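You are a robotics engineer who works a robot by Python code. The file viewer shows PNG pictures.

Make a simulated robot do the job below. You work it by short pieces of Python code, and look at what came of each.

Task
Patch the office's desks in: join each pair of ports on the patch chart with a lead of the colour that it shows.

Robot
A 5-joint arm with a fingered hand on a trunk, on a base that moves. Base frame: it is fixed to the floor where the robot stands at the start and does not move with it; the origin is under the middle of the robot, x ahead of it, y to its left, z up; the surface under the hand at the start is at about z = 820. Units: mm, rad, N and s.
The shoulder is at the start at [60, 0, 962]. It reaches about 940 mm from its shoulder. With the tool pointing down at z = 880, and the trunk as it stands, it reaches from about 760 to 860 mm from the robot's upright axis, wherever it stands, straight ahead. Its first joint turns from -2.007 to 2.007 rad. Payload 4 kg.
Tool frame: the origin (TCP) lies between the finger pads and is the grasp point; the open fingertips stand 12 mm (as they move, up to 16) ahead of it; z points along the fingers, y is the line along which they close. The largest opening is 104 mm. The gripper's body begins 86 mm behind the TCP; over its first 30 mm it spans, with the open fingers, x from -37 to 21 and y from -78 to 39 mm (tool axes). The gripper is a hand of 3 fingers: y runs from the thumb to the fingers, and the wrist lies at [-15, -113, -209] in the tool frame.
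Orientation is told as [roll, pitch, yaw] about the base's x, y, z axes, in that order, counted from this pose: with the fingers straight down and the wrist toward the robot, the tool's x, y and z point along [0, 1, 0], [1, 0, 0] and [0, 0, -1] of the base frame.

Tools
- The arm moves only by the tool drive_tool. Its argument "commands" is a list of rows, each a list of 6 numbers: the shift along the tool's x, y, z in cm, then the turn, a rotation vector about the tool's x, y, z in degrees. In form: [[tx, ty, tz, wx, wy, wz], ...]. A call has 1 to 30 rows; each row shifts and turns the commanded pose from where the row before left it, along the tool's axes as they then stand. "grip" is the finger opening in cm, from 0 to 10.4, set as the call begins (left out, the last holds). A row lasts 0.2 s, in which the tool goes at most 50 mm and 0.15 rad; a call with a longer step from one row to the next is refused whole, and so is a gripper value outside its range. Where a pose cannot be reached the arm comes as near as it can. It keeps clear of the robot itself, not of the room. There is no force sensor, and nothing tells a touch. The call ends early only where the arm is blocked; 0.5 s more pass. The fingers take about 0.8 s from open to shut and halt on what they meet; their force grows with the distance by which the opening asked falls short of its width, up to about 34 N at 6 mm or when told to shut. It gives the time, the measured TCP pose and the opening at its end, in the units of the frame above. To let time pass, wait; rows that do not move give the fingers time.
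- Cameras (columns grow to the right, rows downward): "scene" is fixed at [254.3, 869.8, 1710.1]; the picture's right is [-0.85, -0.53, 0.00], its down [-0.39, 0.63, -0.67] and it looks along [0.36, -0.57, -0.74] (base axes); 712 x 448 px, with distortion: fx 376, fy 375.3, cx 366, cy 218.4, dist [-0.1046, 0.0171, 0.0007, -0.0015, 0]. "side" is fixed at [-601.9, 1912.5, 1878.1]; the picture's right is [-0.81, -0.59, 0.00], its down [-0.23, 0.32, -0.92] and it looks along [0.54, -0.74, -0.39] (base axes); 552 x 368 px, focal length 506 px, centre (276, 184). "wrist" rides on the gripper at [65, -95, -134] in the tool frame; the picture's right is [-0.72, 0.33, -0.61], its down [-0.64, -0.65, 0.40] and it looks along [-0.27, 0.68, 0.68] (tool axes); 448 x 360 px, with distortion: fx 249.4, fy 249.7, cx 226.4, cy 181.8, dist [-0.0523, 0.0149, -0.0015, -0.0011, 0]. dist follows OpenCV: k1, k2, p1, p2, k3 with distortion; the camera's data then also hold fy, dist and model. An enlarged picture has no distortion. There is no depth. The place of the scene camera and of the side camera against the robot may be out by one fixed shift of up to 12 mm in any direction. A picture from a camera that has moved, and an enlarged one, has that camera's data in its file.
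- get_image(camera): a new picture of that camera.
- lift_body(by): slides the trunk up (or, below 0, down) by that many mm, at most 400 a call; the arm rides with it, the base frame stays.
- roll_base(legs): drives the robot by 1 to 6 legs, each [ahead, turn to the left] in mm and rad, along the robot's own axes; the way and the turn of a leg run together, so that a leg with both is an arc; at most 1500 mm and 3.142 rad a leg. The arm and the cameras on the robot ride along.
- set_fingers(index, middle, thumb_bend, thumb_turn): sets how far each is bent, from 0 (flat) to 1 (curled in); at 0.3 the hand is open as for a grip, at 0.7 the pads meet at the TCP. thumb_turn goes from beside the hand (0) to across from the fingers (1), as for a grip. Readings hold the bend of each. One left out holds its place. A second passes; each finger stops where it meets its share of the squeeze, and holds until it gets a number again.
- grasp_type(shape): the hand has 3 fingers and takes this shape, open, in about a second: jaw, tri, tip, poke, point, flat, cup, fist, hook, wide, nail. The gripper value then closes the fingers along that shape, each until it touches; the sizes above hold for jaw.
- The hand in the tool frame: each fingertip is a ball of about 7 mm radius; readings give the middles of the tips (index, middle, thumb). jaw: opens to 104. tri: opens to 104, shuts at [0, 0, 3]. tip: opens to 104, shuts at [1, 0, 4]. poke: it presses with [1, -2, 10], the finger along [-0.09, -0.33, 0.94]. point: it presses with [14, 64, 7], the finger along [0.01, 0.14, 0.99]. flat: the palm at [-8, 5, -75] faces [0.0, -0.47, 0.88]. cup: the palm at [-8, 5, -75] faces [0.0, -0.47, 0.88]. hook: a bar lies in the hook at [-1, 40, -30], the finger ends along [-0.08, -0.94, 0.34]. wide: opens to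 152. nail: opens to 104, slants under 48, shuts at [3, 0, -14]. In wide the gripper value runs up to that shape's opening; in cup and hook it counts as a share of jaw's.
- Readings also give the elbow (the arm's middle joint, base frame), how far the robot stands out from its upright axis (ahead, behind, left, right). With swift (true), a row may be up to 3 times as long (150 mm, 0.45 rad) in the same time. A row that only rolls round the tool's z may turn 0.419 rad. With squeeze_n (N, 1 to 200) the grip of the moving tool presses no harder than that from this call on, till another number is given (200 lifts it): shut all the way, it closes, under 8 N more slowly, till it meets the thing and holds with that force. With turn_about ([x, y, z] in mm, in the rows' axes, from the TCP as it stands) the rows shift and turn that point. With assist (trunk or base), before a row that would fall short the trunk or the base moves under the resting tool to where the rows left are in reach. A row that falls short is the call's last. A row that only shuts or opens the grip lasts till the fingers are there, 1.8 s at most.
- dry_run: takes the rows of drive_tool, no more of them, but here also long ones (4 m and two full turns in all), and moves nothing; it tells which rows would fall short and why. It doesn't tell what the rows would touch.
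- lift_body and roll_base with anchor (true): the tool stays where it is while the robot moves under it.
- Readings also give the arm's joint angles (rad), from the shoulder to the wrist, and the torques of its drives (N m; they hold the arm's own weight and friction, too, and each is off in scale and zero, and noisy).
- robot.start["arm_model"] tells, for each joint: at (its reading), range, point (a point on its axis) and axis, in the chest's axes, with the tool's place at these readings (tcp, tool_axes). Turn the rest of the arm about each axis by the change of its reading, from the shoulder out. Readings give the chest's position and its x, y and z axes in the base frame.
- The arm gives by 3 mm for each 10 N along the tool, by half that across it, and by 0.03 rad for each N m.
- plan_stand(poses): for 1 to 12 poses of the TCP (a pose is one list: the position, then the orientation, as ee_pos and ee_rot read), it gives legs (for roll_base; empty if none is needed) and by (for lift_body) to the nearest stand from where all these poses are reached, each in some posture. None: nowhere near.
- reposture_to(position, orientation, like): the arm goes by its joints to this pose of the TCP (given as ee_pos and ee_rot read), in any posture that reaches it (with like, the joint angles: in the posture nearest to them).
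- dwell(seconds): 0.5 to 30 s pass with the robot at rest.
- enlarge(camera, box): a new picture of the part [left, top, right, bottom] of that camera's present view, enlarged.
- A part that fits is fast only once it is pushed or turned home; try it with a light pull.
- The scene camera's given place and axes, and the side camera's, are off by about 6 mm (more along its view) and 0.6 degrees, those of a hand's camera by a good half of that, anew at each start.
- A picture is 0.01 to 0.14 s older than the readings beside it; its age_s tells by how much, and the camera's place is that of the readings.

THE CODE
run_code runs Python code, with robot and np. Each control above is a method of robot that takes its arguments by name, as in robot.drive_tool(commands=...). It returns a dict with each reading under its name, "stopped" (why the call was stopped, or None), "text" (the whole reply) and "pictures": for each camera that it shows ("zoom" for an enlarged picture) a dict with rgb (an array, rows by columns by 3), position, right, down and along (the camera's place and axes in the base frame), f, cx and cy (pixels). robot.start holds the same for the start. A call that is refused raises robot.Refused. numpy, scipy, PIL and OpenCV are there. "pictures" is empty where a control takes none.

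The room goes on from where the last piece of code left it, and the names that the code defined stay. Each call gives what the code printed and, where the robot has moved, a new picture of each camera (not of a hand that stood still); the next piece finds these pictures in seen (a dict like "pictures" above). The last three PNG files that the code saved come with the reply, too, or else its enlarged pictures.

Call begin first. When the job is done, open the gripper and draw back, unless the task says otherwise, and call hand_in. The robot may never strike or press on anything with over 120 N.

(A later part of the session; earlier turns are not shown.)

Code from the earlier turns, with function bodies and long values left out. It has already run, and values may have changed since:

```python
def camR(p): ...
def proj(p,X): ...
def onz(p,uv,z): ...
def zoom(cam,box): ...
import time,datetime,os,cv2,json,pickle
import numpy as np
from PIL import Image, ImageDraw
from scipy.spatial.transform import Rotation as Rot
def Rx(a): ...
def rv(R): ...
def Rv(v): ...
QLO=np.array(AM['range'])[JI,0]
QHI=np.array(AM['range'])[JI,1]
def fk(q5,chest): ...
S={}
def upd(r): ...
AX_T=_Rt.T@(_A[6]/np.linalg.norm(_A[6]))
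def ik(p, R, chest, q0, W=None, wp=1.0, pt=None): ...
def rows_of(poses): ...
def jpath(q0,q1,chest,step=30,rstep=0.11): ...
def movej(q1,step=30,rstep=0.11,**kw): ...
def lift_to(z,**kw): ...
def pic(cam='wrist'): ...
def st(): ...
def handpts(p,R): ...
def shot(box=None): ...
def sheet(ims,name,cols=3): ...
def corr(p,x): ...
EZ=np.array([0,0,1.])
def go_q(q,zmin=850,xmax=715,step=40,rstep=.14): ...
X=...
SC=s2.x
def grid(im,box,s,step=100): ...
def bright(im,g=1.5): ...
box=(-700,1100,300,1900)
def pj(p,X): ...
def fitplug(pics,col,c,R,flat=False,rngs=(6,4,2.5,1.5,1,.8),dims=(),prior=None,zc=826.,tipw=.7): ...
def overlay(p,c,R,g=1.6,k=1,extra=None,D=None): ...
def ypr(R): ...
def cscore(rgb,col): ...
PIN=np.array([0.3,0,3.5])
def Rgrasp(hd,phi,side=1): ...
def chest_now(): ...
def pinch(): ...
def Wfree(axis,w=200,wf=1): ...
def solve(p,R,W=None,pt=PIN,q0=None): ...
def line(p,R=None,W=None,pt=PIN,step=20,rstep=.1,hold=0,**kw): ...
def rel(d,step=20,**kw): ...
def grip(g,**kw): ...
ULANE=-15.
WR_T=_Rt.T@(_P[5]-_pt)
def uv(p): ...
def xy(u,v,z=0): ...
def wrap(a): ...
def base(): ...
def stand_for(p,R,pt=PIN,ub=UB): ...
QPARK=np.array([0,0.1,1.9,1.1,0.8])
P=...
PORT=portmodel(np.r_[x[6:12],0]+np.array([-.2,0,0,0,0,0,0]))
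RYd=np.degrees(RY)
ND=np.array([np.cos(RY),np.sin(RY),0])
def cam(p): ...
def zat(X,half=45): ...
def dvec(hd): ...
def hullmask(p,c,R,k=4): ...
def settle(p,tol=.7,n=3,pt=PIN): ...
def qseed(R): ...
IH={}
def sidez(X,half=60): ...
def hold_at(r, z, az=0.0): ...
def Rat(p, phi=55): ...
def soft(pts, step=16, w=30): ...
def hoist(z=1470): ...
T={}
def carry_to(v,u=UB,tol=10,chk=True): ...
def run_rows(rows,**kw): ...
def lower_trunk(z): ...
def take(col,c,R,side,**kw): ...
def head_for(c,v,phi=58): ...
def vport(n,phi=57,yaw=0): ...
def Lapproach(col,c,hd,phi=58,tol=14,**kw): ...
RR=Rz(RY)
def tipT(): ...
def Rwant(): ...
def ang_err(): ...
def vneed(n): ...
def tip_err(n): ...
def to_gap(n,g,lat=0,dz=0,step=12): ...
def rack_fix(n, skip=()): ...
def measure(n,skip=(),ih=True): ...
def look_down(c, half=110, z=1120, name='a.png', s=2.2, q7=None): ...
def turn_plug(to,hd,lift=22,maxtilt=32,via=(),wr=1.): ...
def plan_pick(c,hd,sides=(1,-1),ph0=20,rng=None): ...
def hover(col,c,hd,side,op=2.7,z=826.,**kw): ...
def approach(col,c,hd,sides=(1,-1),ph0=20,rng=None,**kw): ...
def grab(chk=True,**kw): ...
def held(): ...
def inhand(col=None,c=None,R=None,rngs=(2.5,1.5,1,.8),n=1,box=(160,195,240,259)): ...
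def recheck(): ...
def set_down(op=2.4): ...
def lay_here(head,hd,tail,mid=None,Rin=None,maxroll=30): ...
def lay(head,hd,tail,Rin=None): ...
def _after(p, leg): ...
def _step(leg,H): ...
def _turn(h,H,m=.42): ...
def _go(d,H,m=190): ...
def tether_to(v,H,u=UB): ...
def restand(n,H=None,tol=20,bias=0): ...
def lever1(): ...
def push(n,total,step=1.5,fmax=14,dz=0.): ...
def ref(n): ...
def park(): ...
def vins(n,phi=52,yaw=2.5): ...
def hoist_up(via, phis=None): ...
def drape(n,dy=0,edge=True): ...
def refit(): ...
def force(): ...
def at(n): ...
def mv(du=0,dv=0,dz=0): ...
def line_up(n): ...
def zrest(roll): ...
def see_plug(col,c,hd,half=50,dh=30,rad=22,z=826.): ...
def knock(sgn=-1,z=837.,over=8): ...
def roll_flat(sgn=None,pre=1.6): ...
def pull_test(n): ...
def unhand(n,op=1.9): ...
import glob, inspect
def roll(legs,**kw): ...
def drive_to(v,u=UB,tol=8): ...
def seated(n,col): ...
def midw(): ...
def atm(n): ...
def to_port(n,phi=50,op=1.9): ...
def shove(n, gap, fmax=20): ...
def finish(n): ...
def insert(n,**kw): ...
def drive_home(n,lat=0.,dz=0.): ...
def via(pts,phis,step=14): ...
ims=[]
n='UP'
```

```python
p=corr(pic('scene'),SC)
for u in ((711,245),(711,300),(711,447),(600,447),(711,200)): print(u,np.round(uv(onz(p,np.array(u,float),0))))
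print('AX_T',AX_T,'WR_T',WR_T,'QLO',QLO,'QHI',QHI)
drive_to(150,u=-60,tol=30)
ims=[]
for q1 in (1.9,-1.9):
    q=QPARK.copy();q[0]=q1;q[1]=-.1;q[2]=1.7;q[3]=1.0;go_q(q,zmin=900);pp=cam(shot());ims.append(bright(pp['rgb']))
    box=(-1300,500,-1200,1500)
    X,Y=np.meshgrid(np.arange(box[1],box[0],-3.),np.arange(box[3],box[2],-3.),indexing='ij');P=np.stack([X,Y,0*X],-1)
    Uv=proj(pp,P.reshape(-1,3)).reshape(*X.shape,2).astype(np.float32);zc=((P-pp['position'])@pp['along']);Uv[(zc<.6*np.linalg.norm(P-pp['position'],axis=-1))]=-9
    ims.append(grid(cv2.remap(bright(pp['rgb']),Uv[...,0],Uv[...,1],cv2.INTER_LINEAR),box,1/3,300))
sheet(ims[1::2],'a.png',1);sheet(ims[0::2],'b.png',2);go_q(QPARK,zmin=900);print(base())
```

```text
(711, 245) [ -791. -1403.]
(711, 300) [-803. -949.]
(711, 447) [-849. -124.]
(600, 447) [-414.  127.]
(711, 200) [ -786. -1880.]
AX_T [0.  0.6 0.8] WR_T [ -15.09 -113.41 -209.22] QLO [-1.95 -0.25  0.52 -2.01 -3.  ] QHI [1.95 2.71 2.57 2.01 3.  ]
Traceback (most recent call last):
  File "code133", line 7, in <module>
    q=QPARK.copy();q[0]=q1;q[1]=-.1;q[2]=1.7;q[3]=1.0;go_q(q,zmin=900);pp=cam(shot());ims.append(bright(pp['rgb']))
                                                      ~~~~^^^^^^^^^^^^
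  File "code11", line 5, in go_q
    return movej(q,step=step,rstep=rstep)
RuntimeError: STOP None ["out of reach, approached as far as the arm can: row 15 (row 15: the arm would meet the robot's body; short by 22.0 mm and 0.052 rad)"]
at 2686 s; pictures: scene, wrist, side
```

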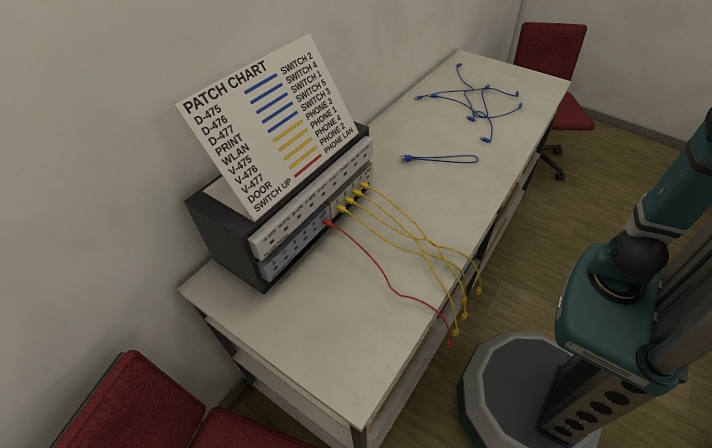

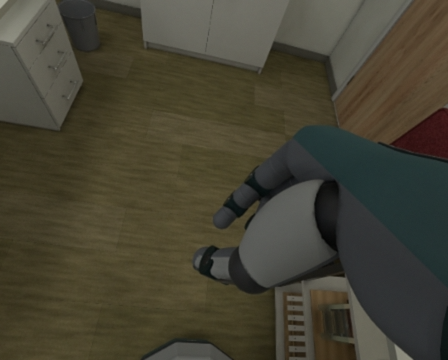

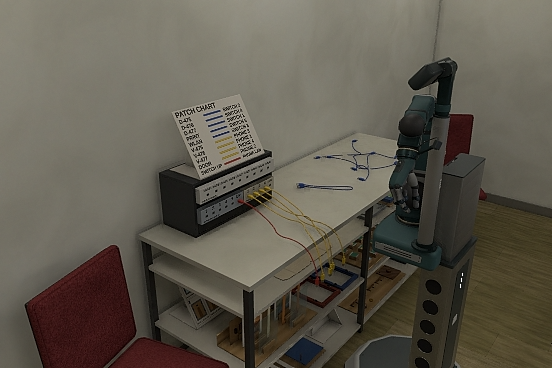

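```python
upd(robot.dwell(seconds=.5));st()
pp=cam(shot());ims.append(bright(pp['rgb']))
Uv=proj(pp,P.reshape(-1,3)).reshape(*X.shape,2).astype(np.float32);zc=((P-pp['position'])@pp['along']);Uv[(zc<.6*np.linalg.norm(P-pp['position'],axis=-1))]=-9
ims.append(grid(cv2.remap(bright(pp['rgb']),Uv[...,0],Uv[...,1],cv2.INTER_LINEAR),box,1/3,300))
sheet(ims[1::2],'a.png',1);sheet(ims[0::2],'b.png',2);go_q(QPARK,zmin=900);print(base())
```

```text
p [-140.   607.3 1242.3] e [0.385, 0.231, 1.186] q [-1.85, -0.098, 1.689, 1.011, 0.794] chest [-54.7, 163.4, 1080.2, -0.039] open 16.5 t 2686.2
[-61.3 160.9   0. ]
at 2691 s; pictures: scene, wrist, side, a.png, b.png
```

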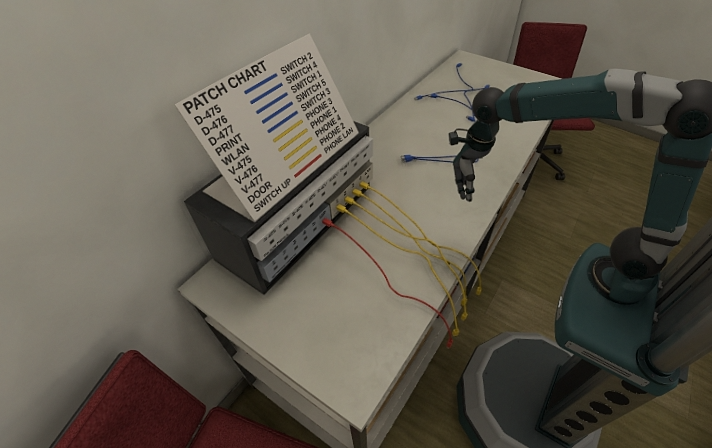

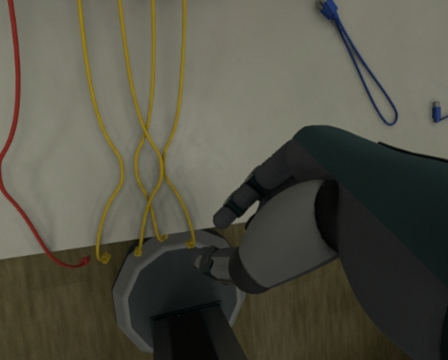

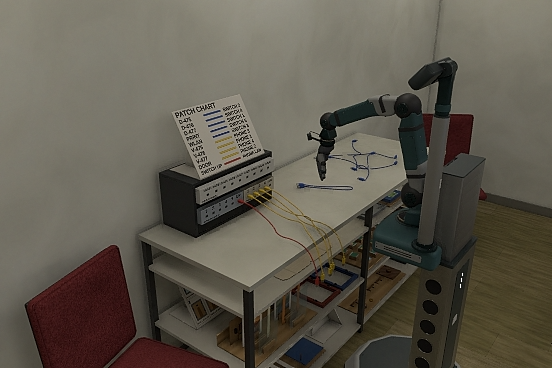

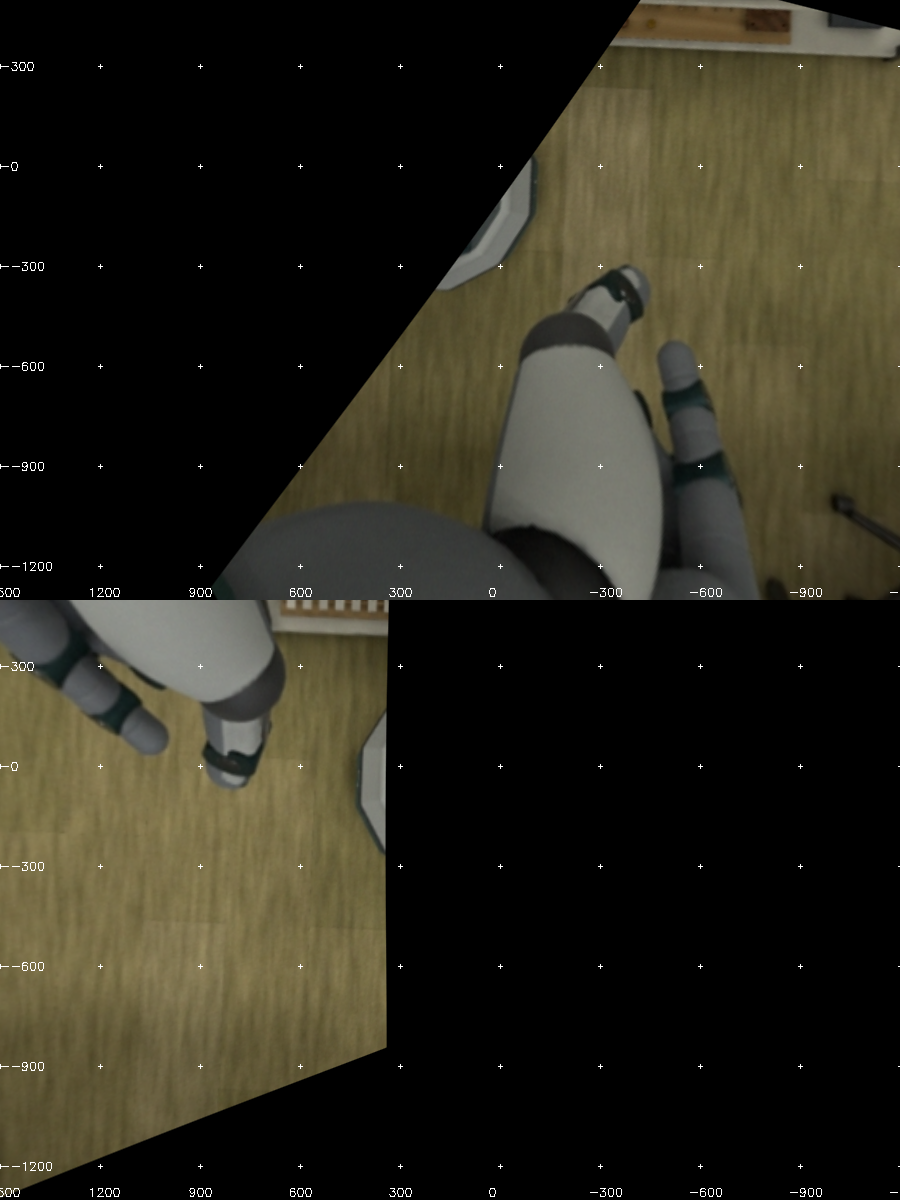

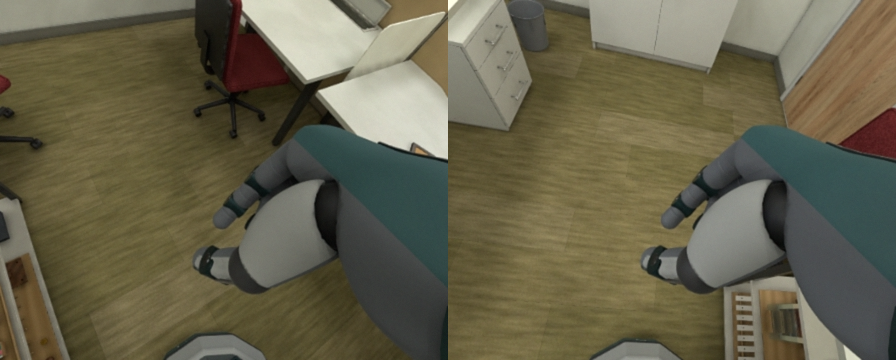

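```python
z1=corr(zoom('scene',[425,265,505,355]),SC);z2=zoom('side',[285,225,365,290])
Image.fromarray(bright(z1['rgb'])).save('a.png');Image.fromarray(cv2.resize(bright(z2['rgb']),None,fx=1.5,fy=1.5)).save('b.png')
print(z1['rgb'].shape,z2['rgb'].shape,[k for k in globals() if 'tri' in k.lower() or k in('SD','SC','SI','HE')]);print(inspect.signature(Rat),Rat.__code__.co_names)
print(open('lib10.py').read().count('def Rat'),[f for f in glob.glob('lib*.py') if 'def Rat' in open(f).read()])
```

```text
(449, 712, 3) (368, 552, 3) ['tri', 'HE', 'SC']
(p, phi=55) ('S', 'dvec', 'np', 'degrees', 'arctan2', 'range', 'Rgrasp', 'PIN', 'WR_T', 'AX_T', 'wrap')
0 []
at 2691 s; pictures: a.png, b.png
```

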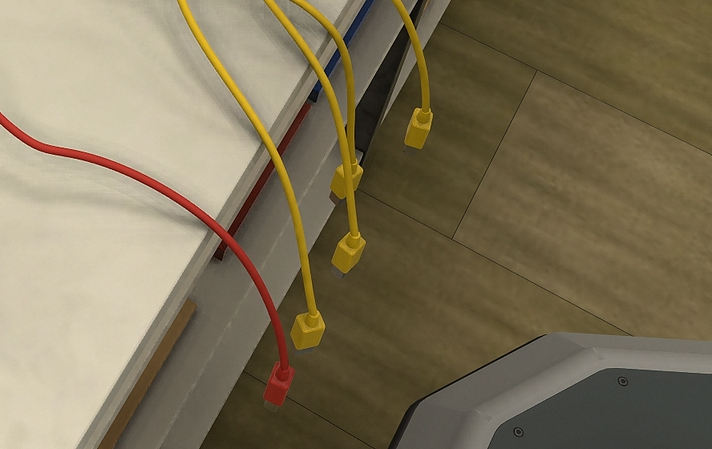

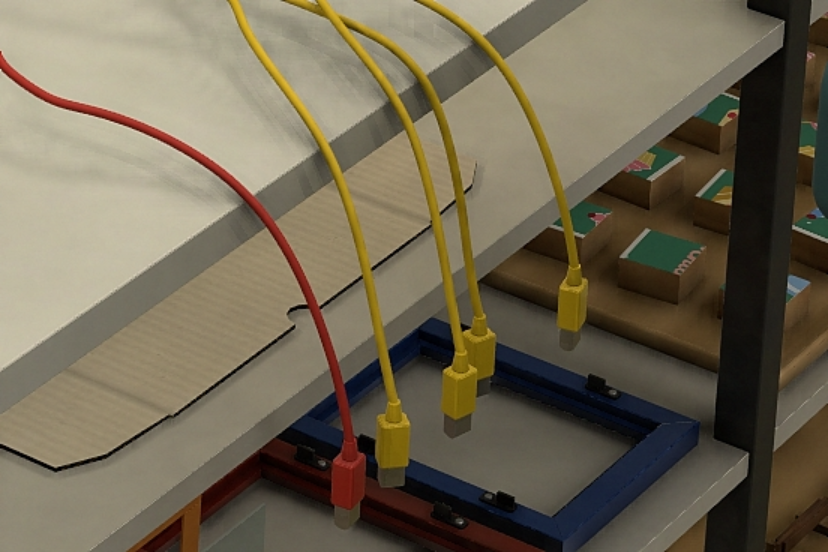

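```python
def ray(p,u):
    if 'dist' in p:
        K=np.array([[p['f'],0,p['cx']],[0,p.get('fy',p['f']),p['cy']],[0,0,1]]);x=cv2.undistortPoints(np.array([[u]],float),K,np.array(p['dist'],float))[0,0]
    else: x=(np.array(u,float)-[p['cx'],p['cy']])/p['f']
    d=camR(p)@np.r_[x,1];return np.array(p['position'],float),d/np.linalg.norm(d)
def tri2(obs):
    A=np.zeros((3,3));b=np.zeros(3);Rs=[ray(p,u) for p,u in obs]
    for o,d in Rs: M=np.eye(3)-np.outer(d,d);A+=M;b+=M@o
    X=np.linalg.solve(A,b);return X,[round(float(np.linalg.norm(np.cross(X-o,d))),1) for o,d in Rs]
HG=[]
for a,b in (((279,386),(348,480)),((308,331),(393,441)),((349,254),(459,391)),((346,180),(480,353)),((419,129),(572,304))):
    X,e=tri2([(z1,a),(z2,np.array(b)/1.5)]);HG.append(X);print(np.round(uv(X)),round(X[2]),e)
def Rhang(psi): 
    t=dvec(psi+RYd);nz=-EZ;return np.c_[nz,np.cross(t,nz),t]
for psi in (140,160,180):
    R=Rhang(psi)@Rgrasp(0,58);print(psi,np.round(stand_for(HG[0],R,ub=-170)),np.round(uv(handpts(HG[0]-R@PIN,R).T[:2]).T[:,0].max()) if 0 else '',np.round(np.c_[handpts(HG[0]-R@PIN,R)@ND,handpts(HG[0]-R@PIN,R)[:,2]][[1,3,4,7,8,11]]).tolist())
```

```text
[290. 378.] 669 [1.0, 1.0]
[291. 337.] 670 [1.0, 1.0]
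[292. 274.] 667 [1.1, 1.1]
[316. 215.] 650 [0.3, 0.3]
[292. 163.] 665 [1.4, 1.4]
140 [288. 260.  15.]  [[309.0, 665.0], [298.0, 695.0], [320.0, 713.0], [279.0, 726.0], [313.0, 755.0], [297.0, 776.0]]
160 [119. 326.  35.]  [[301.0, 665.0], [278.0, 695.0], [305.0, 713.0], [249.0, 726.0], [292.0, 755.0], [282.0, 776.0]]
180 [-163.  522.   55.]  [[293.0, 665.0], [260.0, 695.0], [289.0, 713.0], [225.0, 726.0], [270.0, 755.0], [267.0, 776.0]]
at 2691 s; pictures: none, as the robot has not moved
```

```python
src='''
def ray(p,u):
    if 'dist' in p:
        K=np.array([[p['f'],0,p['cx']],[0,p.get('fy',p['f']),p['cy']],[0,0,1]]);x=cv2.undistortPoints(np.array([[u]],float),K,np.array(p['dist'],float))[0,0]
    else: x=(np.array(u,float)-[p['cx'],p['cy']])/p['f']
    d=camR(p)@np.r_[x,1];return np.array(p['position'],float),d/np.linalg.norm(d)
def Rhang(psi): 
    t=dvec(psi+RYd);nz=-EZ;return np.c_[nz,np.cross(t,nz),t]
def psi_of(R): return float((np.degrees(np.arctan2(R[1,2],R[0,2]))-RYd)%360)
def d2(a): return np.array([np.cos(a),np.sin(a)])
def go_pose(u,v,h,tol=8):
    # base to (u,v) with heading h, table frame; hand empty and parked
    for it in range(3):
        b=base();d=np.array([u,v])-b[:2];L=np.linalg.norm(d)
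        if L<tol: break
        if b[0]>ULANE+12: roll([[0,-b[2]],[ULANE-10-b[0],0]]);continue
        a=np.arctan2(d[1],d[0]);s=1
        if abs(wrap(a-b[2]))+abs(wrap(h-a))>abs(wrap(a+np.pi-b[2]))+abs(wrap(h-a-np.pi)): a=wrap(a+np.pi);s=-1
        roll([[0,wrap(a-b[2])]])
        if abs(wrap(a-base()[2]))*L>6: roll([[0,wrap(a-base()[2])]])
        roll([[s*L,0]])
    for k in range(2):
        if abs(wrap(h-base()[2]))>.01: roll([[0,wrap(h-base()[2])]])
    return base()
def arc_plan(A,B,H):
    M=(A+B)/2;e=(B-A)/np.linalg.norm(B-A);nn=np.array([e[1],-e[0]]);C=M+nn*max(250,(H-M)@nn)
    a=np.arctan2(*(A-C)[::-1]);b=np.arctan2(*(B-C)[::-1]);return C,wrap(a-np.pi/2),wrap(b-a),np.linalg.norm(A-C)
def hang_stand(c,Rp,n,phi=58,dist=440):
    R=Rp@Rgrasp(0,phi);w=uv(c-R@PIN+R@WR_T);a=uv(R@AX_T);be=np.arctan2(a[1],a[0]);sh=w-dist*d2(be)
    B=np.array([-50,vins(n)-10]);H=np.array([500,uv(PORT[n])[1]+60]);h=be+1.2
    for k in range(6): A=sh-60*d2(h);C,h,dl,r=arc_plan(A,B,H)
    return A,h,be,C,dl,r
def Hsolve(c,Rp,phi=58):
    Rg=Rp@Rgrasp(0,phi);q,ep,er=solve(c,Rg,Wfree(Rg[:,1],100,25),q0=qseed(Rg));cc,dR=chest_now();B=fk(q,cc)[1]@dR
    assert np.linalg.norm(ep)<1,('reach',ep);e=Rot.from_matrix(Rgrasp(0,30)@B.T@Rp).as_euler('ZYX',degrees=True)
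    return B,q,np.round(e+[0,30,0],1)
def edge_safe(P,m=12):
    for p,R in P:
        H=handpts(p,R)
        if ((H@ND>350-m)&(H[:,2]<845)).any() or (H@ND).max()>700: return False
    return True
def see_hang(col,c,half=40,psis=(0,30,60,90,120,150),rad=25,ps=()):
    p=zat(c,half);k=4;M=cv2.resize((cscore(p['rgb'],col)>.17).astype(np.float32),None,fx=1/k,fy=1/k,interpolation=cv2.INTER_AREA)
    dist=np.linalg.norm(c-p['position']);sc=p['f']/dist/k;r=int(rad*sc);out=[]
    for psi in psis:
        m,t=hullmask(p,c,Rhang(psi),k);m=m[:M.shape[0],:M.shape[1]];t=t[:M.shape[0],:M.shape[1]]
        ring=cv2.dilate(m,np.ones((int(3*sc)*2+1,)*2,np.uint8))-m;Tm=m.astype(np.float32)-.7*ring-.7*(t>m)
        Cc=cv2.matchTemplate(cv2.copyMakeBorder(M,r,r,r,r,cv2.BORDER_CONSTANT),Tm.astype(np.float32),cv2.TM_CCORR)/m.sum()
        j,i=np.unravel_index(Cc.argmax(),Cc.shape);o,d=ray(p,pj(p,c)+k*np.array([i-r,j-r]));c0=o+d*dist
        pr=lambda c1,R1:np.r_[(c1-c0)@d*.05,R1[:2,0]*3]
        c1,R1,inf=fitplug([p]+list(ps),col,c0,Rhang(psi),rngs=(3,2,1.5,1,.8),prior=pr)
        out.append(((inf['rms']**2*inf['n']+.09*(inf['of']-inf['n']))/inf['of'],c1,R1,inf))
    out.sort(key=lambda o:o[0]);q,c,R,inf=out[0]
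    if not 70<psi_of(R)<=250: R=R@Rx(np.pi)
    inf.update(q=round(q,3),psi=round(psi_of(R)),nose=np.round(RR.T@R[:,0],2).tolist(),alt=[(round(psi_of(o[2])%180),round(o[0],3)) for o in out[1:3]])
    return c,R,inf,overlay(p,c,R),p
'''
open('lib14.py','w').write(src);exec(src)
c=HG[0].copy();A,h,be,C,dl,r=hang_stand(c,Rhang(165),'LAN');print(A,np.degrees([h,be,dl]),C,r)
print(go_pose(*A,h));lift_to(980)
B,q,e=Hsolve(c,Rhang(165));print(q,e)
hp=c-B[:,2]*55-ND*15;q1,_,_=solve(hp-ND*70+EZ*170,B,np.eye(3)*50,q0=q);qs,P=jpath(S['q'],q1,S['chest']);print(edge_safe(P),q1);assert edge_safe(P)
grip(2.7);movej(q1);line(hp,B,np.eye(3)*50)
c,R,inf,im,p=see_hang('r',c);print(np.round(uv(c),1),c[2],inf);sheet([im],'a.png')
```

```text
[-148.23  -42.82] [114.58  39.89 -63.92] [508.35 257.47] 721.9885858430545
[-147.68  -42.14    2.01]
[ 1.31  0.85  1.93 -0.47 -0.81] [-0.  57.8 -0. ]
True [ 1.16  0.16  2.22 -0.06 -0.7 ]
[281.8 356.5] 659.6954424172603 {'n': 46, 'of': 149, 'rms': 0.107, 'q': 0.066, 'psi': 188, 'nose': [-0.06, -0.01, -1.0], 'alt': [(9, 0.066), (96, 0.068)]}
at 2709 s; pictures: scene, wrist, side, a.png
```

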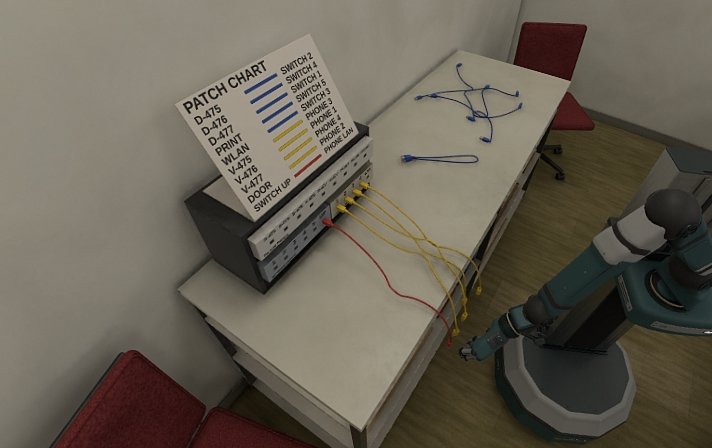

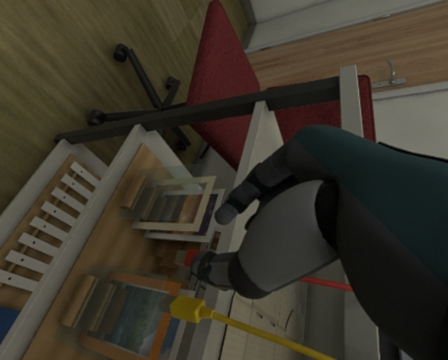

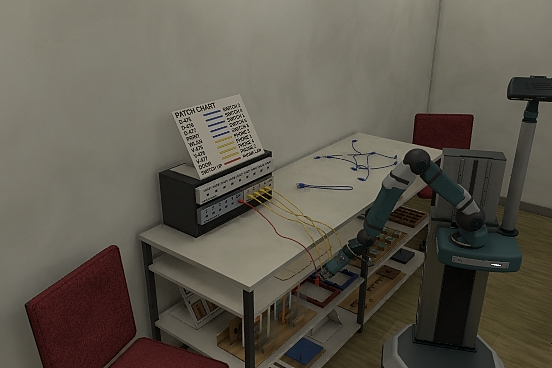

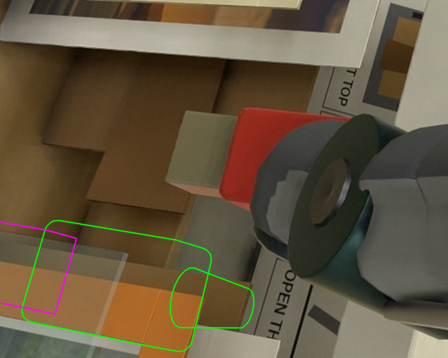

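```python
src='''
def cscore(rgb,col):
    a=cv2.GaussianBlur(rgb.astype(np.float32),(0,0),.7);r,g,b=a[...,0],a[...,1],a[...,2];s=r+g+b+12
    v=(b-r)/s+.03 if col=='b' else ((r+g)/2-b)/s-.04 if col=='y' else (r-g)/s if col=='r' else (r-1.8*g+.8*b)/s if col=='R' else np.minimum(1.3*(g-b)/s-.15,(g/(r+4)-.5)*1.6) if col=='Y' else (b-r)/s+.03
    return np.clip(v,-1 if col.islower() else 0,.24)
'''
open('lib14.py','a').write(src);exec(src)
rel(EZ*28);c=HG[0].copy()
c,R,inf,im,p1=see_hang('R',c);print(np.round(uv(c),1),c[2],inf)
cy,Ry_,infy,imy,_=see_hang('Y',HG[1],half=50);print(np.round(uv(cy),1),cy[2],infy)
sheet([im,imy],'a.png')
```

```text
[285.4 379.6] 685.1786751061717 {'n': 134, 'of': 142, 'rms': 0.068, 'q': 0.009, 'psi': 185, 'nose': [0.0, 0.0, -1.0], 'alt': [(5, 0.011), (71, 0.036)]}
[289.9 341.5] 683.2102558327399 {'n': 147, 'of': 159, 'rms': 0.096, 'q': 0.015, 'psi': 138, 'nose': [-0.02, 0.0, -1.0], 'alt': [(138, 0.016), (143, 0.025)]}
at 2710 s; pictures: scene, wrist, side, a.png
```

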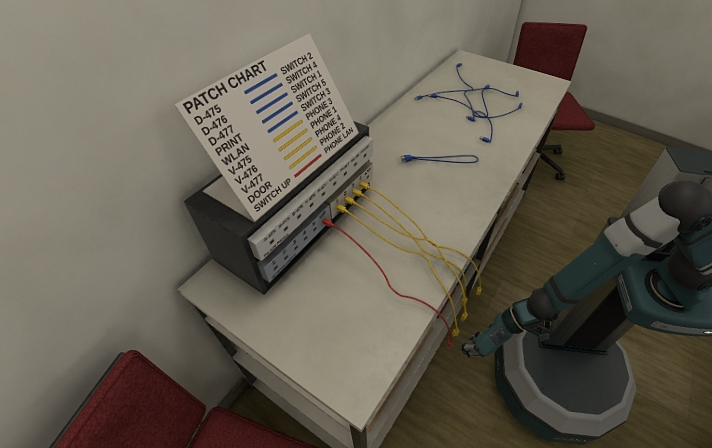

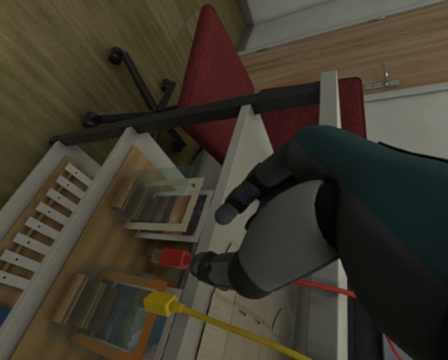

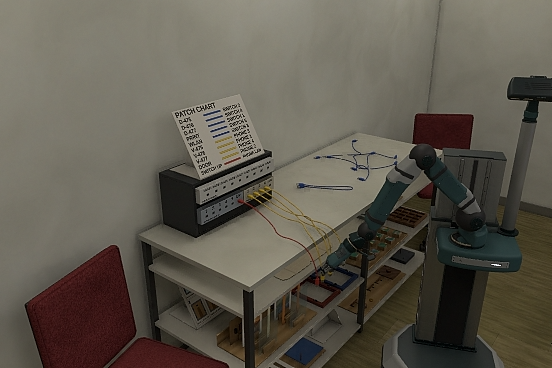

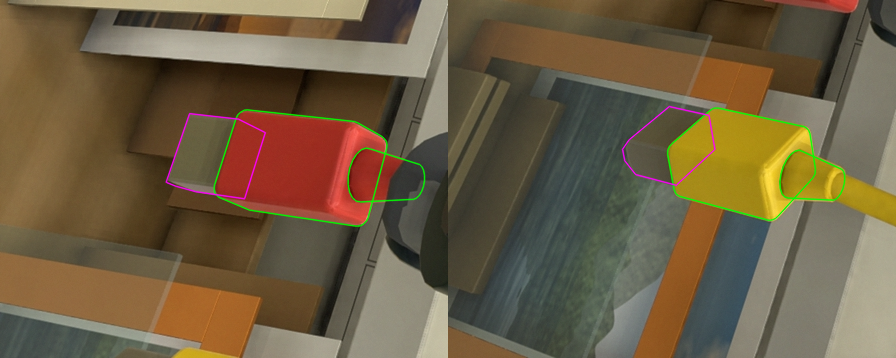

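```python
src='''
def two_view(col,c,R,p1):
    p2=zat(c,40);pr=lambda c1,R1:R1[:2,0]*3
    c,R,inf=fitplug([p1,p2],col,c,R,rngs=(4,2.5,1.5,1,.8),prior=pr);inf.update(psi=round(psi_of(R)),nose=np.round(RR.T@R[:,0],2).tolist())
    return c,R,inf,overlay(p2,c,R)
def air_take(col,c,R,phi=56,back=2.,sq=23,op=2.7):
    B,q,e=Hsolve(c,R,phi);W=np.eye(3)*100;Rh=B@Rgrasp(0,phi).T;g=c-R[:,0]*back;print('hand vs plug',e)
    assert edge_safe([(g-B@PIN,B)],8)
    if abs(S['r']['opening']-op*10)>3: grip(op)
    line(g+Rh[:,2]*22-Rh[:,0]*10,B,W,step=10);line(g,B,W,step=6);settle(g,tol=1.,n=2)
    i1=overlay(cam(shot([150,185,270,281])),c,R)
    grip(0,squeeze_n=sq);upd(robot.dwell(seconds=.8))
    Rin=Rgrasp(0,phi).T;IH.update(c=PIN+Rin[:,0]*back,R=Rin,col=col,side=1)
    inf,im=inhand(rngs=(4,2.5,1.5,1,.8));print(inf);T['ih']=inf;return i1,im
'''
open('lib14.py','a').write(src);exec(src)
B,q,e=Hsolve(c,R,56);Rh=B@Rgrasp(0,56).T
line(c-Rh[:,0]*42+Rh[:,2]*22-Rh[:,1]*8,B,np.eye(3)*100)
c,R,inf,im=two_view('R',c,R,p1);print(np.round(uv(c),1),c[2],inf);assert inf['rms']<.25 and inf['n']>200
i1,i2=air_take('R',c,R);sheet([im,i1,i2],'a.png');print(held())
```

```text
[289.6 380.7] 681.9901420560685 {'n': 283, 'of': 305, 'rms': 0.128, 'psi': 184, 'nose': [-0.03, -0.01, -1.0]}
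hand vs plug [-1.7 33.1 -4.1]
{'n': 84, 'of': 158, 'rms': 0.071, 'yaw': 0.9, 'phi': 33.6, 'roll': -0.7, 'pinch': [-1.0, -0.3, -0.9], 'tips': 23.0}
True
at 2717 s; pictures: scene, wrist, side, a.png
```

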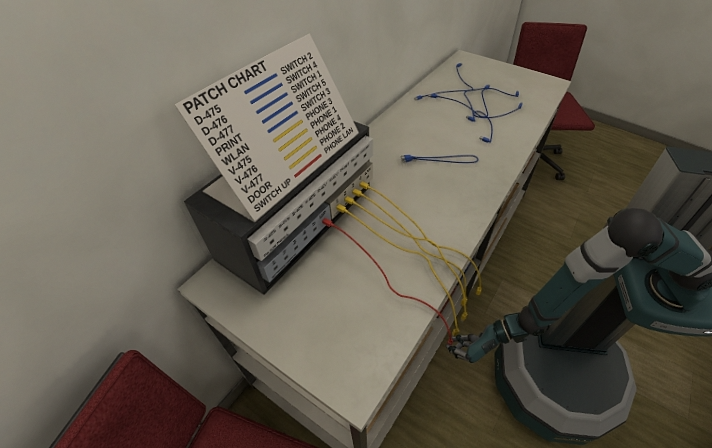

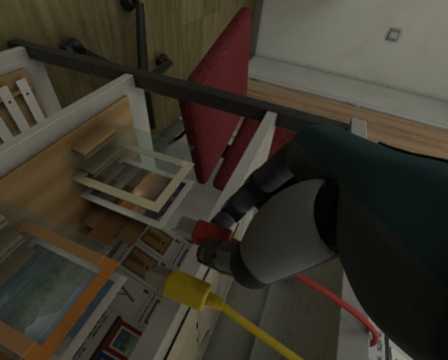

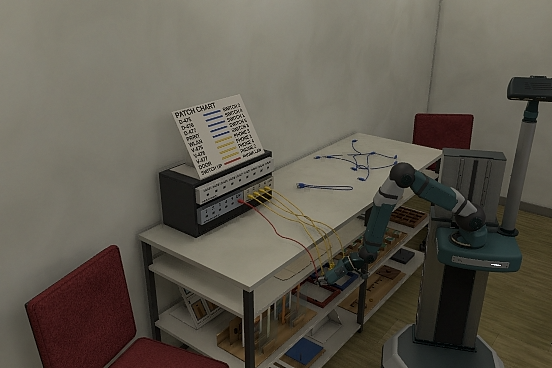

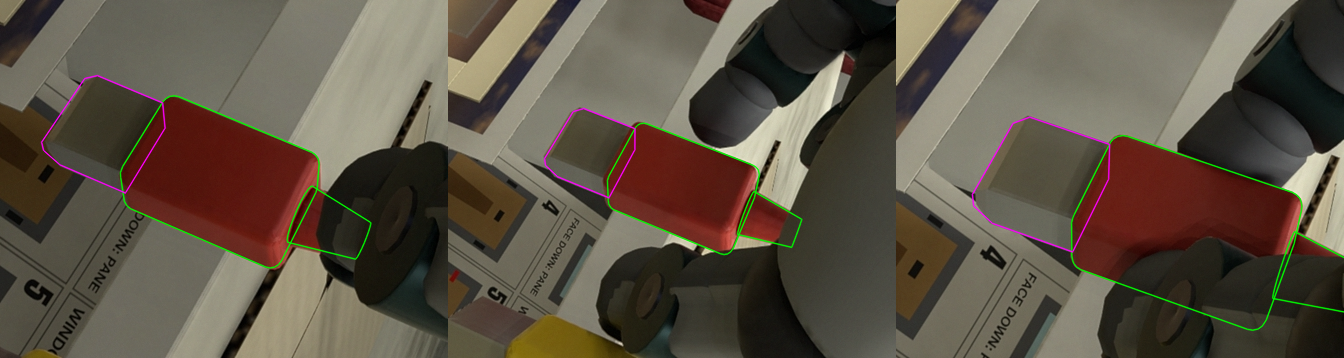

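```python
src='''
def Hsolve(c,Rp,phi=58):
    Rg=Rp@Rgrasp(0,phi);q,ep,er=solve(c,Rg,Wfree(Rp[:,0],300,5),q0=qseed(Rg));cc,dR=chest_now();B=fk(q,cc)[1]@dR
    assert np.linalg.norm(ep)<1,('reach',ep);e=Rot.from_matrix(Rgrasp(0,phi)@B.T@Rp).as_euler('ZYX',degrees=True)
    return B,q,np.round(e+[0,phi,0],1)
'''
open('lib14.py','a').write(src);exec(src)
grip(2.7);Rh=S['R']@Rgrasp(0,33).T;rel(Rh[:,2]*25-Rh[:,0]*12,step=8)
B,q,e=Hsolve(c,R,58);Rh=B@Rgrasp(0,58).T
line(c-Rh[:,0]*50+Rh[:,2]*28,B,np.eye(3)*100);upd(robot.dwell(seconds=1))
c,R,inf,im=two_view('R',c,R,zat(c,40));print(np.round(uv(c),1),c[2],inf);assert inf['rms']<.25 and inf['n']>200
c=np.array(c);i1,i2=air_take('R',c,R,phi=58);sheet([im,i1,i2],'a.png');print(held())
```

```text
[285.7 377.8] 685.4372491063273 {'n': 252, 'of': 284, 'rms': 0.08, 'psi': 182, 'nose': [-0.03, -0.0, -1.0]}
hand vs plug [ -0.   58.  -18.1]
{'n': 41, 'of': 148, 'rms': 0.091, 'yaw': 12.1, 'phi': 68.0, 'roll': 1.1, 'pinch': [3.9, -0.1, -1.0], 'tips': 8.7}
False
at 2729 s; pictures: scene, wrist, side, a.png
```

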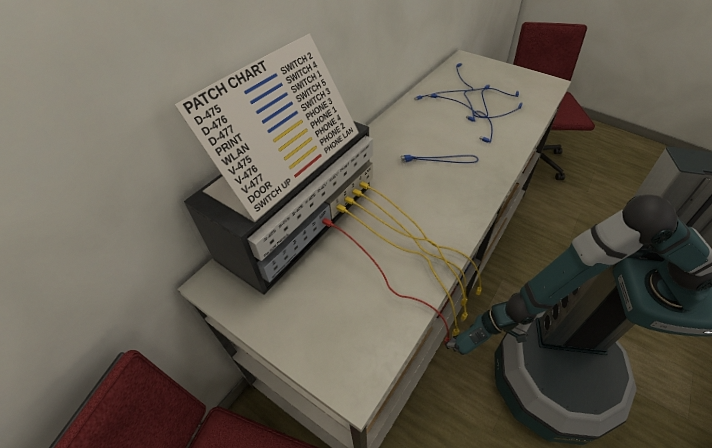

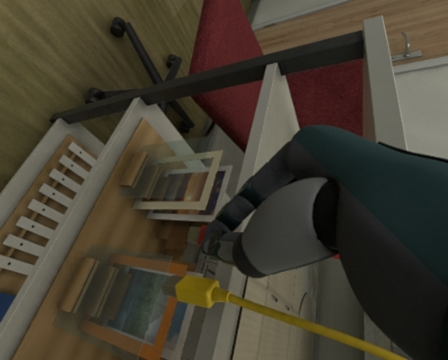

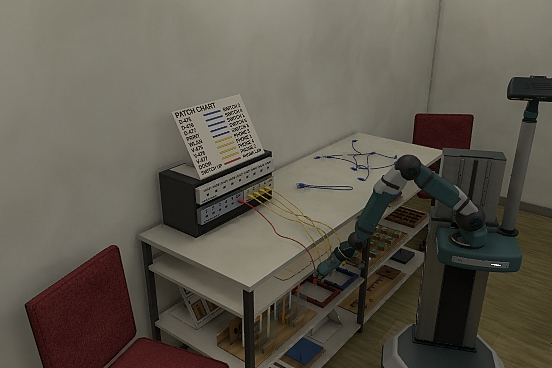

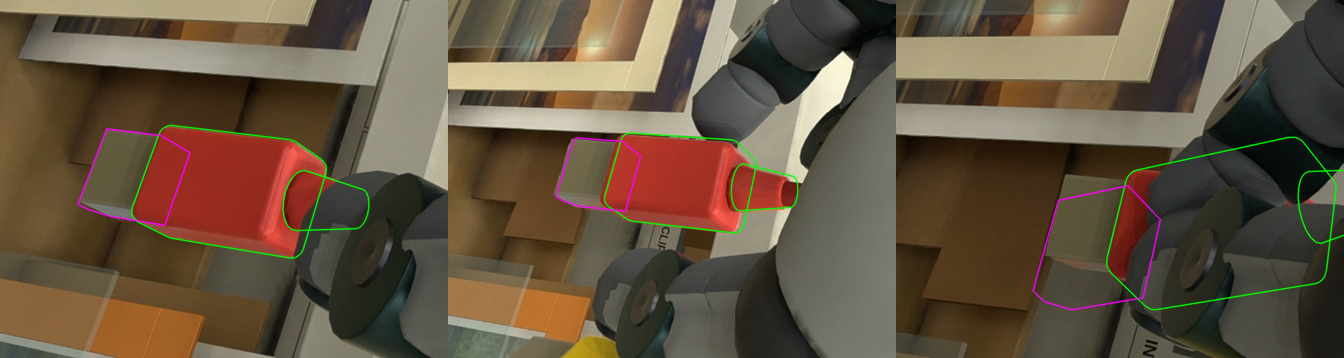

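```python
src='''
def air_back():
    if S['r']['opening']<22: grip(2.7)
    a=S['R']@AX_T;a[2]=0;a/=np.linalg.norm(a);Rh=S['R']@Rgrasp(0,58).T
    rel(Rh[:,2]*25+EZ*12,step=8);soft([pinch()-ND*60-a*10+EZ*60,pinch()-ND*70-a*10+EZ*190],step=25)
def air_look(col,c,Rp,phi=58):
    W=np.eye(3)*100;B,q,e=Hsolve(c,Rp,phi);Rh=B@Rgrasp(0,phi).T;hp=c-Rh[:,0]*72+Rh[:,2]*38
    if abs(S['r']['opening']-27)>3: grip(2.7)
    if np.linalg.norm(pinch()-hp)>110:
        q1,_,_=solve(hp-ND*55+EZ*150,B,np.eye(3)*50,q0=q);qs,P=jpath(S['q'],q1,S['chest']);assert edge_safe(P);movej(q1)
    line(hp,B,W);upd(robot.dwell(seconds=.5))
    c,R,inf,im,p1=see_hang(col,c,rad=18);print(np.round(uv(c),1),round(c[2],1),inf)
    line(c-Rh[:,0]*38+Rh[:,2]*34+Rh[:,1]*12,B,W)
    c,R,inf,im2=two_view(col,c,R,p1);B,q,e=Hsolve(c,R,phi);print(np.round(uv(c),1),round(c[2],1),inf,'hand',e)
    T.update(c=c,R=R,inf=inf,im=im2,col=col,e=e);sheet([im,im2],'a.png')
def air_stand(c,Rp,n,phi=58,dist=440):
    A,h,be,C,dl,r=hang_stand(c,Rp,n,phi,dist);print('stand',np.round(A),np.round(np.degrees([h,be,dl])),np.round(C),round(r))
    assert abs(h-be)<1.72 and A[0]<ULANE
    go_q(QPARK,zmin=860);go_pose(*A,h);lift_to(980)
'''
open('lib14.py','a').write(src);exec(src)
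air_back();c=xy(289,380,682);air_stand(c,Rhang(182),'LAN');air_look('R',c,Rhang(182))
```

```text
stand [  -6. -150.] [132.  57. -79.] [494. 309.] 679
Traceback (most recent call last):
  File "code141", line 22, in <module>
    air_back();c=xy(289,380,682);air_stand(c,Rhang(182),'LAN');air_look('R',c,Rhang(182))
                                 ~~~~~~~~~^^^^^^^^^^^^^^^^^^^^
AssertionError
at 2734 s; pictures: scene, wrist, side
```

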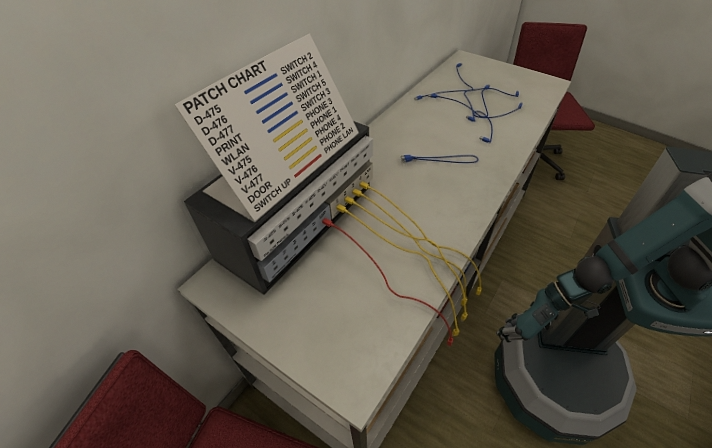

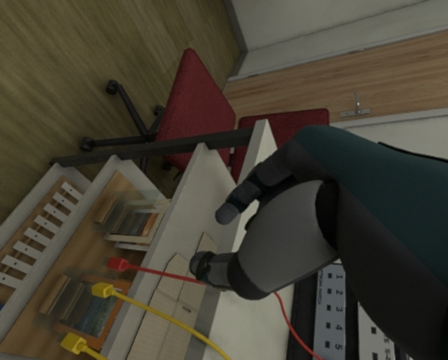

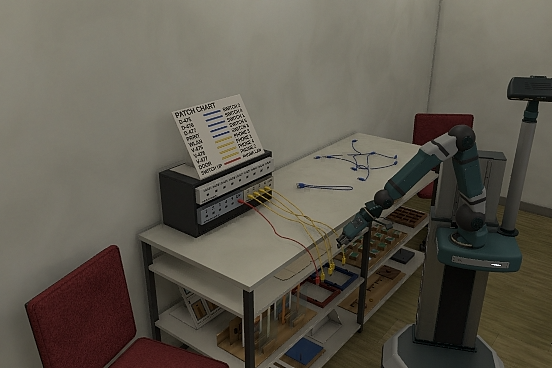

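```python
src='''
def air_stand(c,Rp,n,phi=58):
    for dist in range(430,640,15):
        A,h,be,C,dl,r=hang_stand(c,Rp,n,phi,dist)
        if A[0]<-55: break
    print('stand',np.round(A),dist,np.round(np.degrees([h,be,dl])),np.round(C),round(r))
    assert abs(h-be)<1.72 and A[0]<ULANE
    go_q(QPARK,zmin=840);lift_to(1080);go_pose(*A,h);lift_to(980)
'''
open('lib14.py','a').write(src);exec(src)
c=xy(289,380,682);air_stand(c,Rhang(182),'LAN');air_look('R',c,Rhang(182))
```

```text
stand [ -61. -231.] 535 [130.  57. -81.] [500. 236.] 730
[288.7 374.7] 687.8 {'n': 151, 'of': 151, 'rms': 0.093, 'q': 0.009, 'psi': 186, 'nose': [-0.04, 0.01, -1.0], 'alt': [(6, 0.009), (170, 0.03)]}
[290.3 375.7] 686.2 {'n': 258, 'of': 303, 'rms': 0.139, 'psi': 185, 'nose': [-0.06, -0.01, -1.0]} hand [-0.  58.  -6.4]
at 2756 s; pictures: scene, wrist, side, a.png
```

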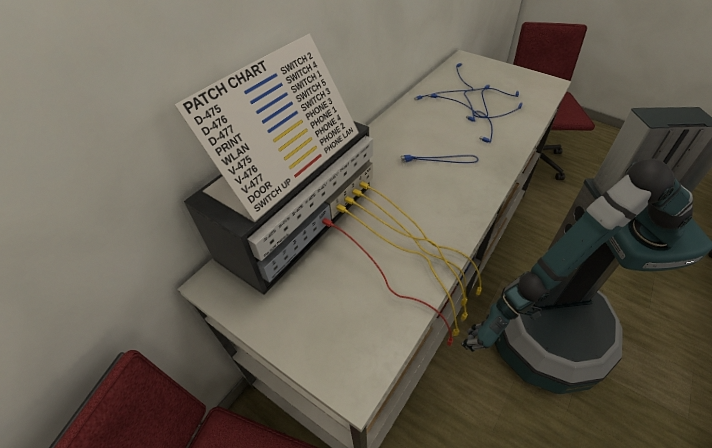

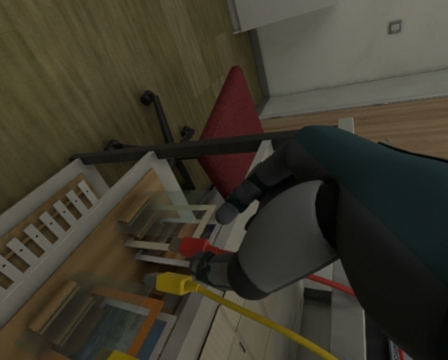

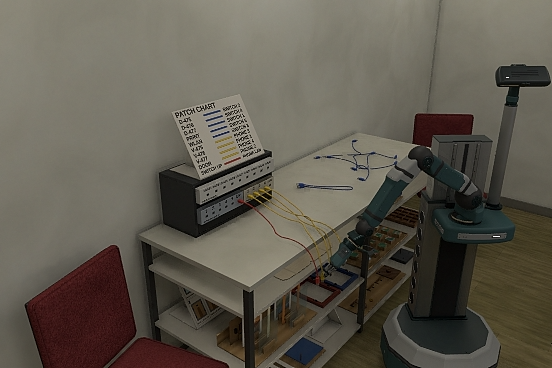

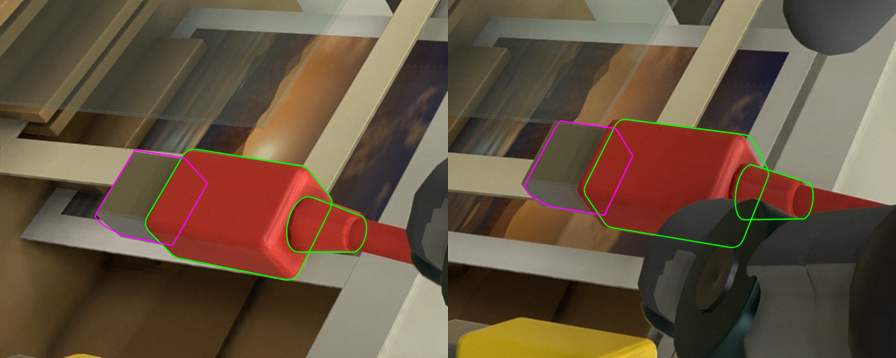

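```python
src='''
def air_look(col,c,Rp,phi=58):
    W=np.eye(3)*100;B,q,e=Hsolve(c,Rp,phi);Rh=B@Rgrasp(0,phi).T;hp=c+Rh@[-62,-28,70]
    if abs(S['r']['opening']-27)>3: grip(2.7)
    if np.linalg.norm(pinch()-hp)>110:
        q1,_,_=solve(hp-ND*25+EZ*150,B,np.eye(3)*50,q0=q);qs,P=jpath(S['q'],q1,S['chest']);assert edge_safe(P);movej(q1)
    line(hp,B,W);upd(robot.dwell(seconds=.5))
    c,R,inf,im,p1=see_hang(col,c,rad=18);print(np.round(uv(c),1),round(c[2],1),inf)
    line(c+Rh@[-56,3,26],B,W)
    c,R,inf,im2=two_view(col,c,R,p1);B,q,e=Hsolve(c,R,phi);print(np.round(uv(c),1),round(c[2],1),inf,'hand',e)
    T.update(c=c,R=R,inf=inf,im=im2,col=col,e=e);sheet([im,im2],'a.png')
def air_grab(phi=58,**kw):
    assert T['inf']['rms']<.25 and T['inf']['n']>190 and abs(T['e'][2])<13
    i1,i2=air_take(T['col'],T['c']-T['R'][:,2]*.5,T['R'],phi=phi,**kw);sheet([T['im'],i1,i2],'a.png');print('held',held());return held()
'''
open('lib14.py','a').write(src);exec(src)
air_look('R',T['c'],T['R']);air_grab()
```

```text
[285.1 374.2] 689.3 {'n': 158, 'of': 158, 'rms': 0.074, 'q': 0.005, 'psi': 185, 'nose': [-0.04, -0.0, -1.0], 'alt': [(5, 0.006), (71, 0.031)]}
[291.3 376.4] 684.4 {'n': 288, 'of': 307, 'rms': 0.151, 'psi': 179, 'nose': [-0.09, -0.02, -1.0]} hand [-0.  58.  -1.4]
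hand vs plug [-0.  58.  -1.5]
{'n': 74, 'of': 148, 'rms': 0.08, 'yaw': 4.5, 'phi': 60.9, 'roll': -4.2, 'pinch': [-1.9, -0.2, -1.0], 'tips': 23.9}
held True
at 2765 s; pictures: scene, wrist, side, a.png
```

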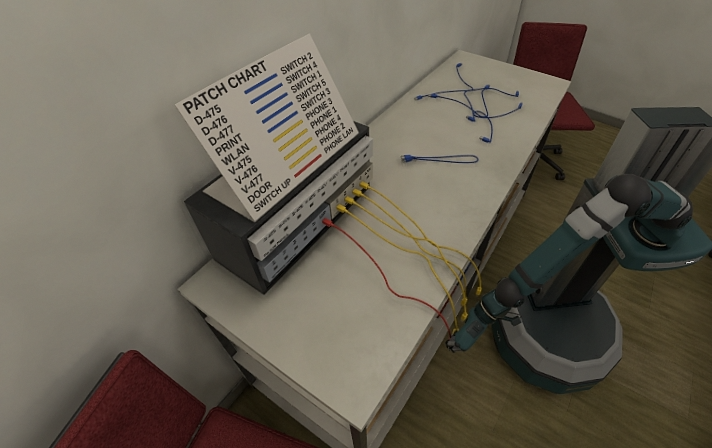

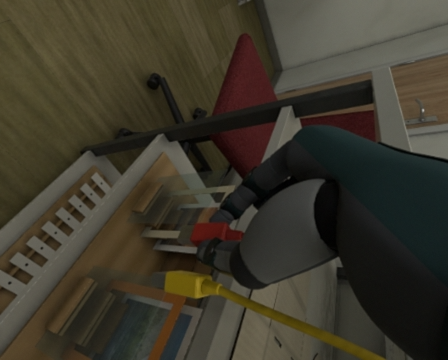

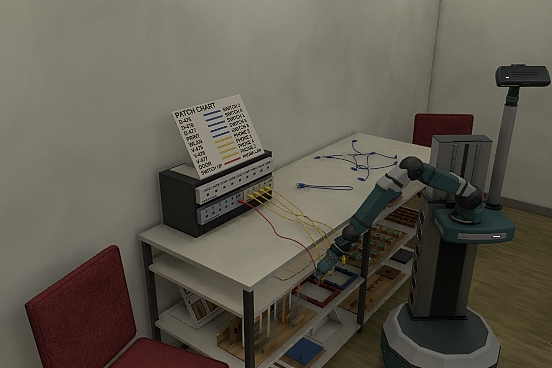

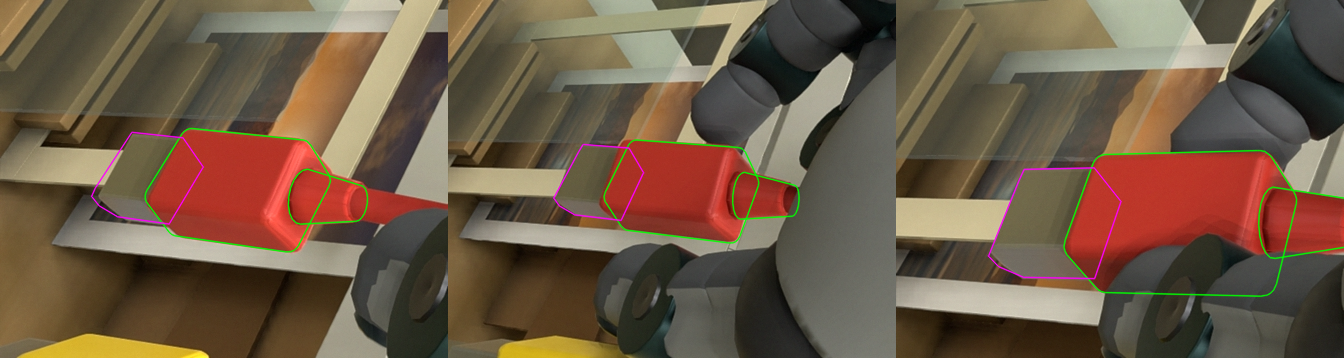

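```python
src='''
def cpath(pts,Rs,W=None,pt=PIN,step=14,check=edge_safe):
    c,dR=chest_now();qs=[S['q']];p0=S['p']+S['R']@pt;Ra=S['R'];W=np.eye(3)*30 if W is None else W
    for p,Rb in zip(pts,Rs):
        p=np.array(p,float);w=rv(Rb@Ra.T);n=max(1,int(np.ceil(np.linalg.norm(p-p0)/step)),int(np.ceil(np.linalg.norm(w)/.07)))
        for k in range(1,n+1):
            q,ep,er=ik(p0+(p-p0)*k/n,Rv(w*k/n)@Ra@dR.T,c,qs[-1],W,wp=20,pt=dR@pt)
            assert np.linalg.norm(ep)<2,('unreachable',p,ep,q);qs.append(q)
        p0=p;Ra=Rb
    Q=[qs[0]]
    for q in qs[1:]: Q+=jpath(Q[-1],q,c,45,.14)[0][1:]
    P=[(a,B@dR) for a,B in (fk(q,c) for q in Q)];assert check(P),'path not clear';assert max(abs(q[0]) for q in Q)<1.85
    return run_rows(rows_of(P))
def phi_in(): return float(30+Rot.from_matrix(Rgrasp(0,30)@IH['R']).as_euler('ZYX',degrees=True)[1])
def air_raise(n,zH=None):
    u,v=uv(pinch());z=pinch()[2];b=base();Bv=np.array([-50,vins(n)-10])
    hd=d2(b[2]);nn=np.array([hd[1],-hd[0]]);d=Bv-b[:2];r=d@d/(2*d@nn);C=b[:2]+r*nn;T['arc']=(r,C)
    H=np.r_[min(C[0],540),C[1]];zH=zH or max(990,PORT[n][2]+20);f0=phi_in()
    pts=[xy(u-14,v+6,z+50),xy(u-20,v+10,830),xy(u+25,v+5,930),xy((u+H[0])/2+20,(v+H[1])/2,zH-10),xy(*H,zH)]
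    cpath(pts,[Rat(p,f0+f) for p,f in zip(pts,(-85,-62,-30,-8,0))]);T['H']=pts[-1]
    print('H',np.round(H),'C',np.round(C),'r',round(r),'plug',ypr(RR.T@S['R']@IH['R']))
'''
open('lib14.py','a').write(src);exec(src)
n='LAN';print(np.degrees(rv(Rat(pinch(),-32)@S['R'].T)));air_raise(n);print(refit())
sheet([sidez([500,280,900],70),bright(zoom('scene',[320,170,520,370])['rgb'])],'b.png',2)
```

```text
[ 1.1  -5.48  4.06]
H [499. 236.] C [499. 236.] r 729 plug [76.5  0.1 -6.4]
{'n': 82, 'of': 147, 'rms': 0.097, 'yaw': 4.0, 'phi': 57.7, 'roll': -0.1, 'pinch': [-1.3, -0.3, -1.5], 'tips': 23.6}
True
at 2775 s; pictures: scene, wrist, side, b.png
```

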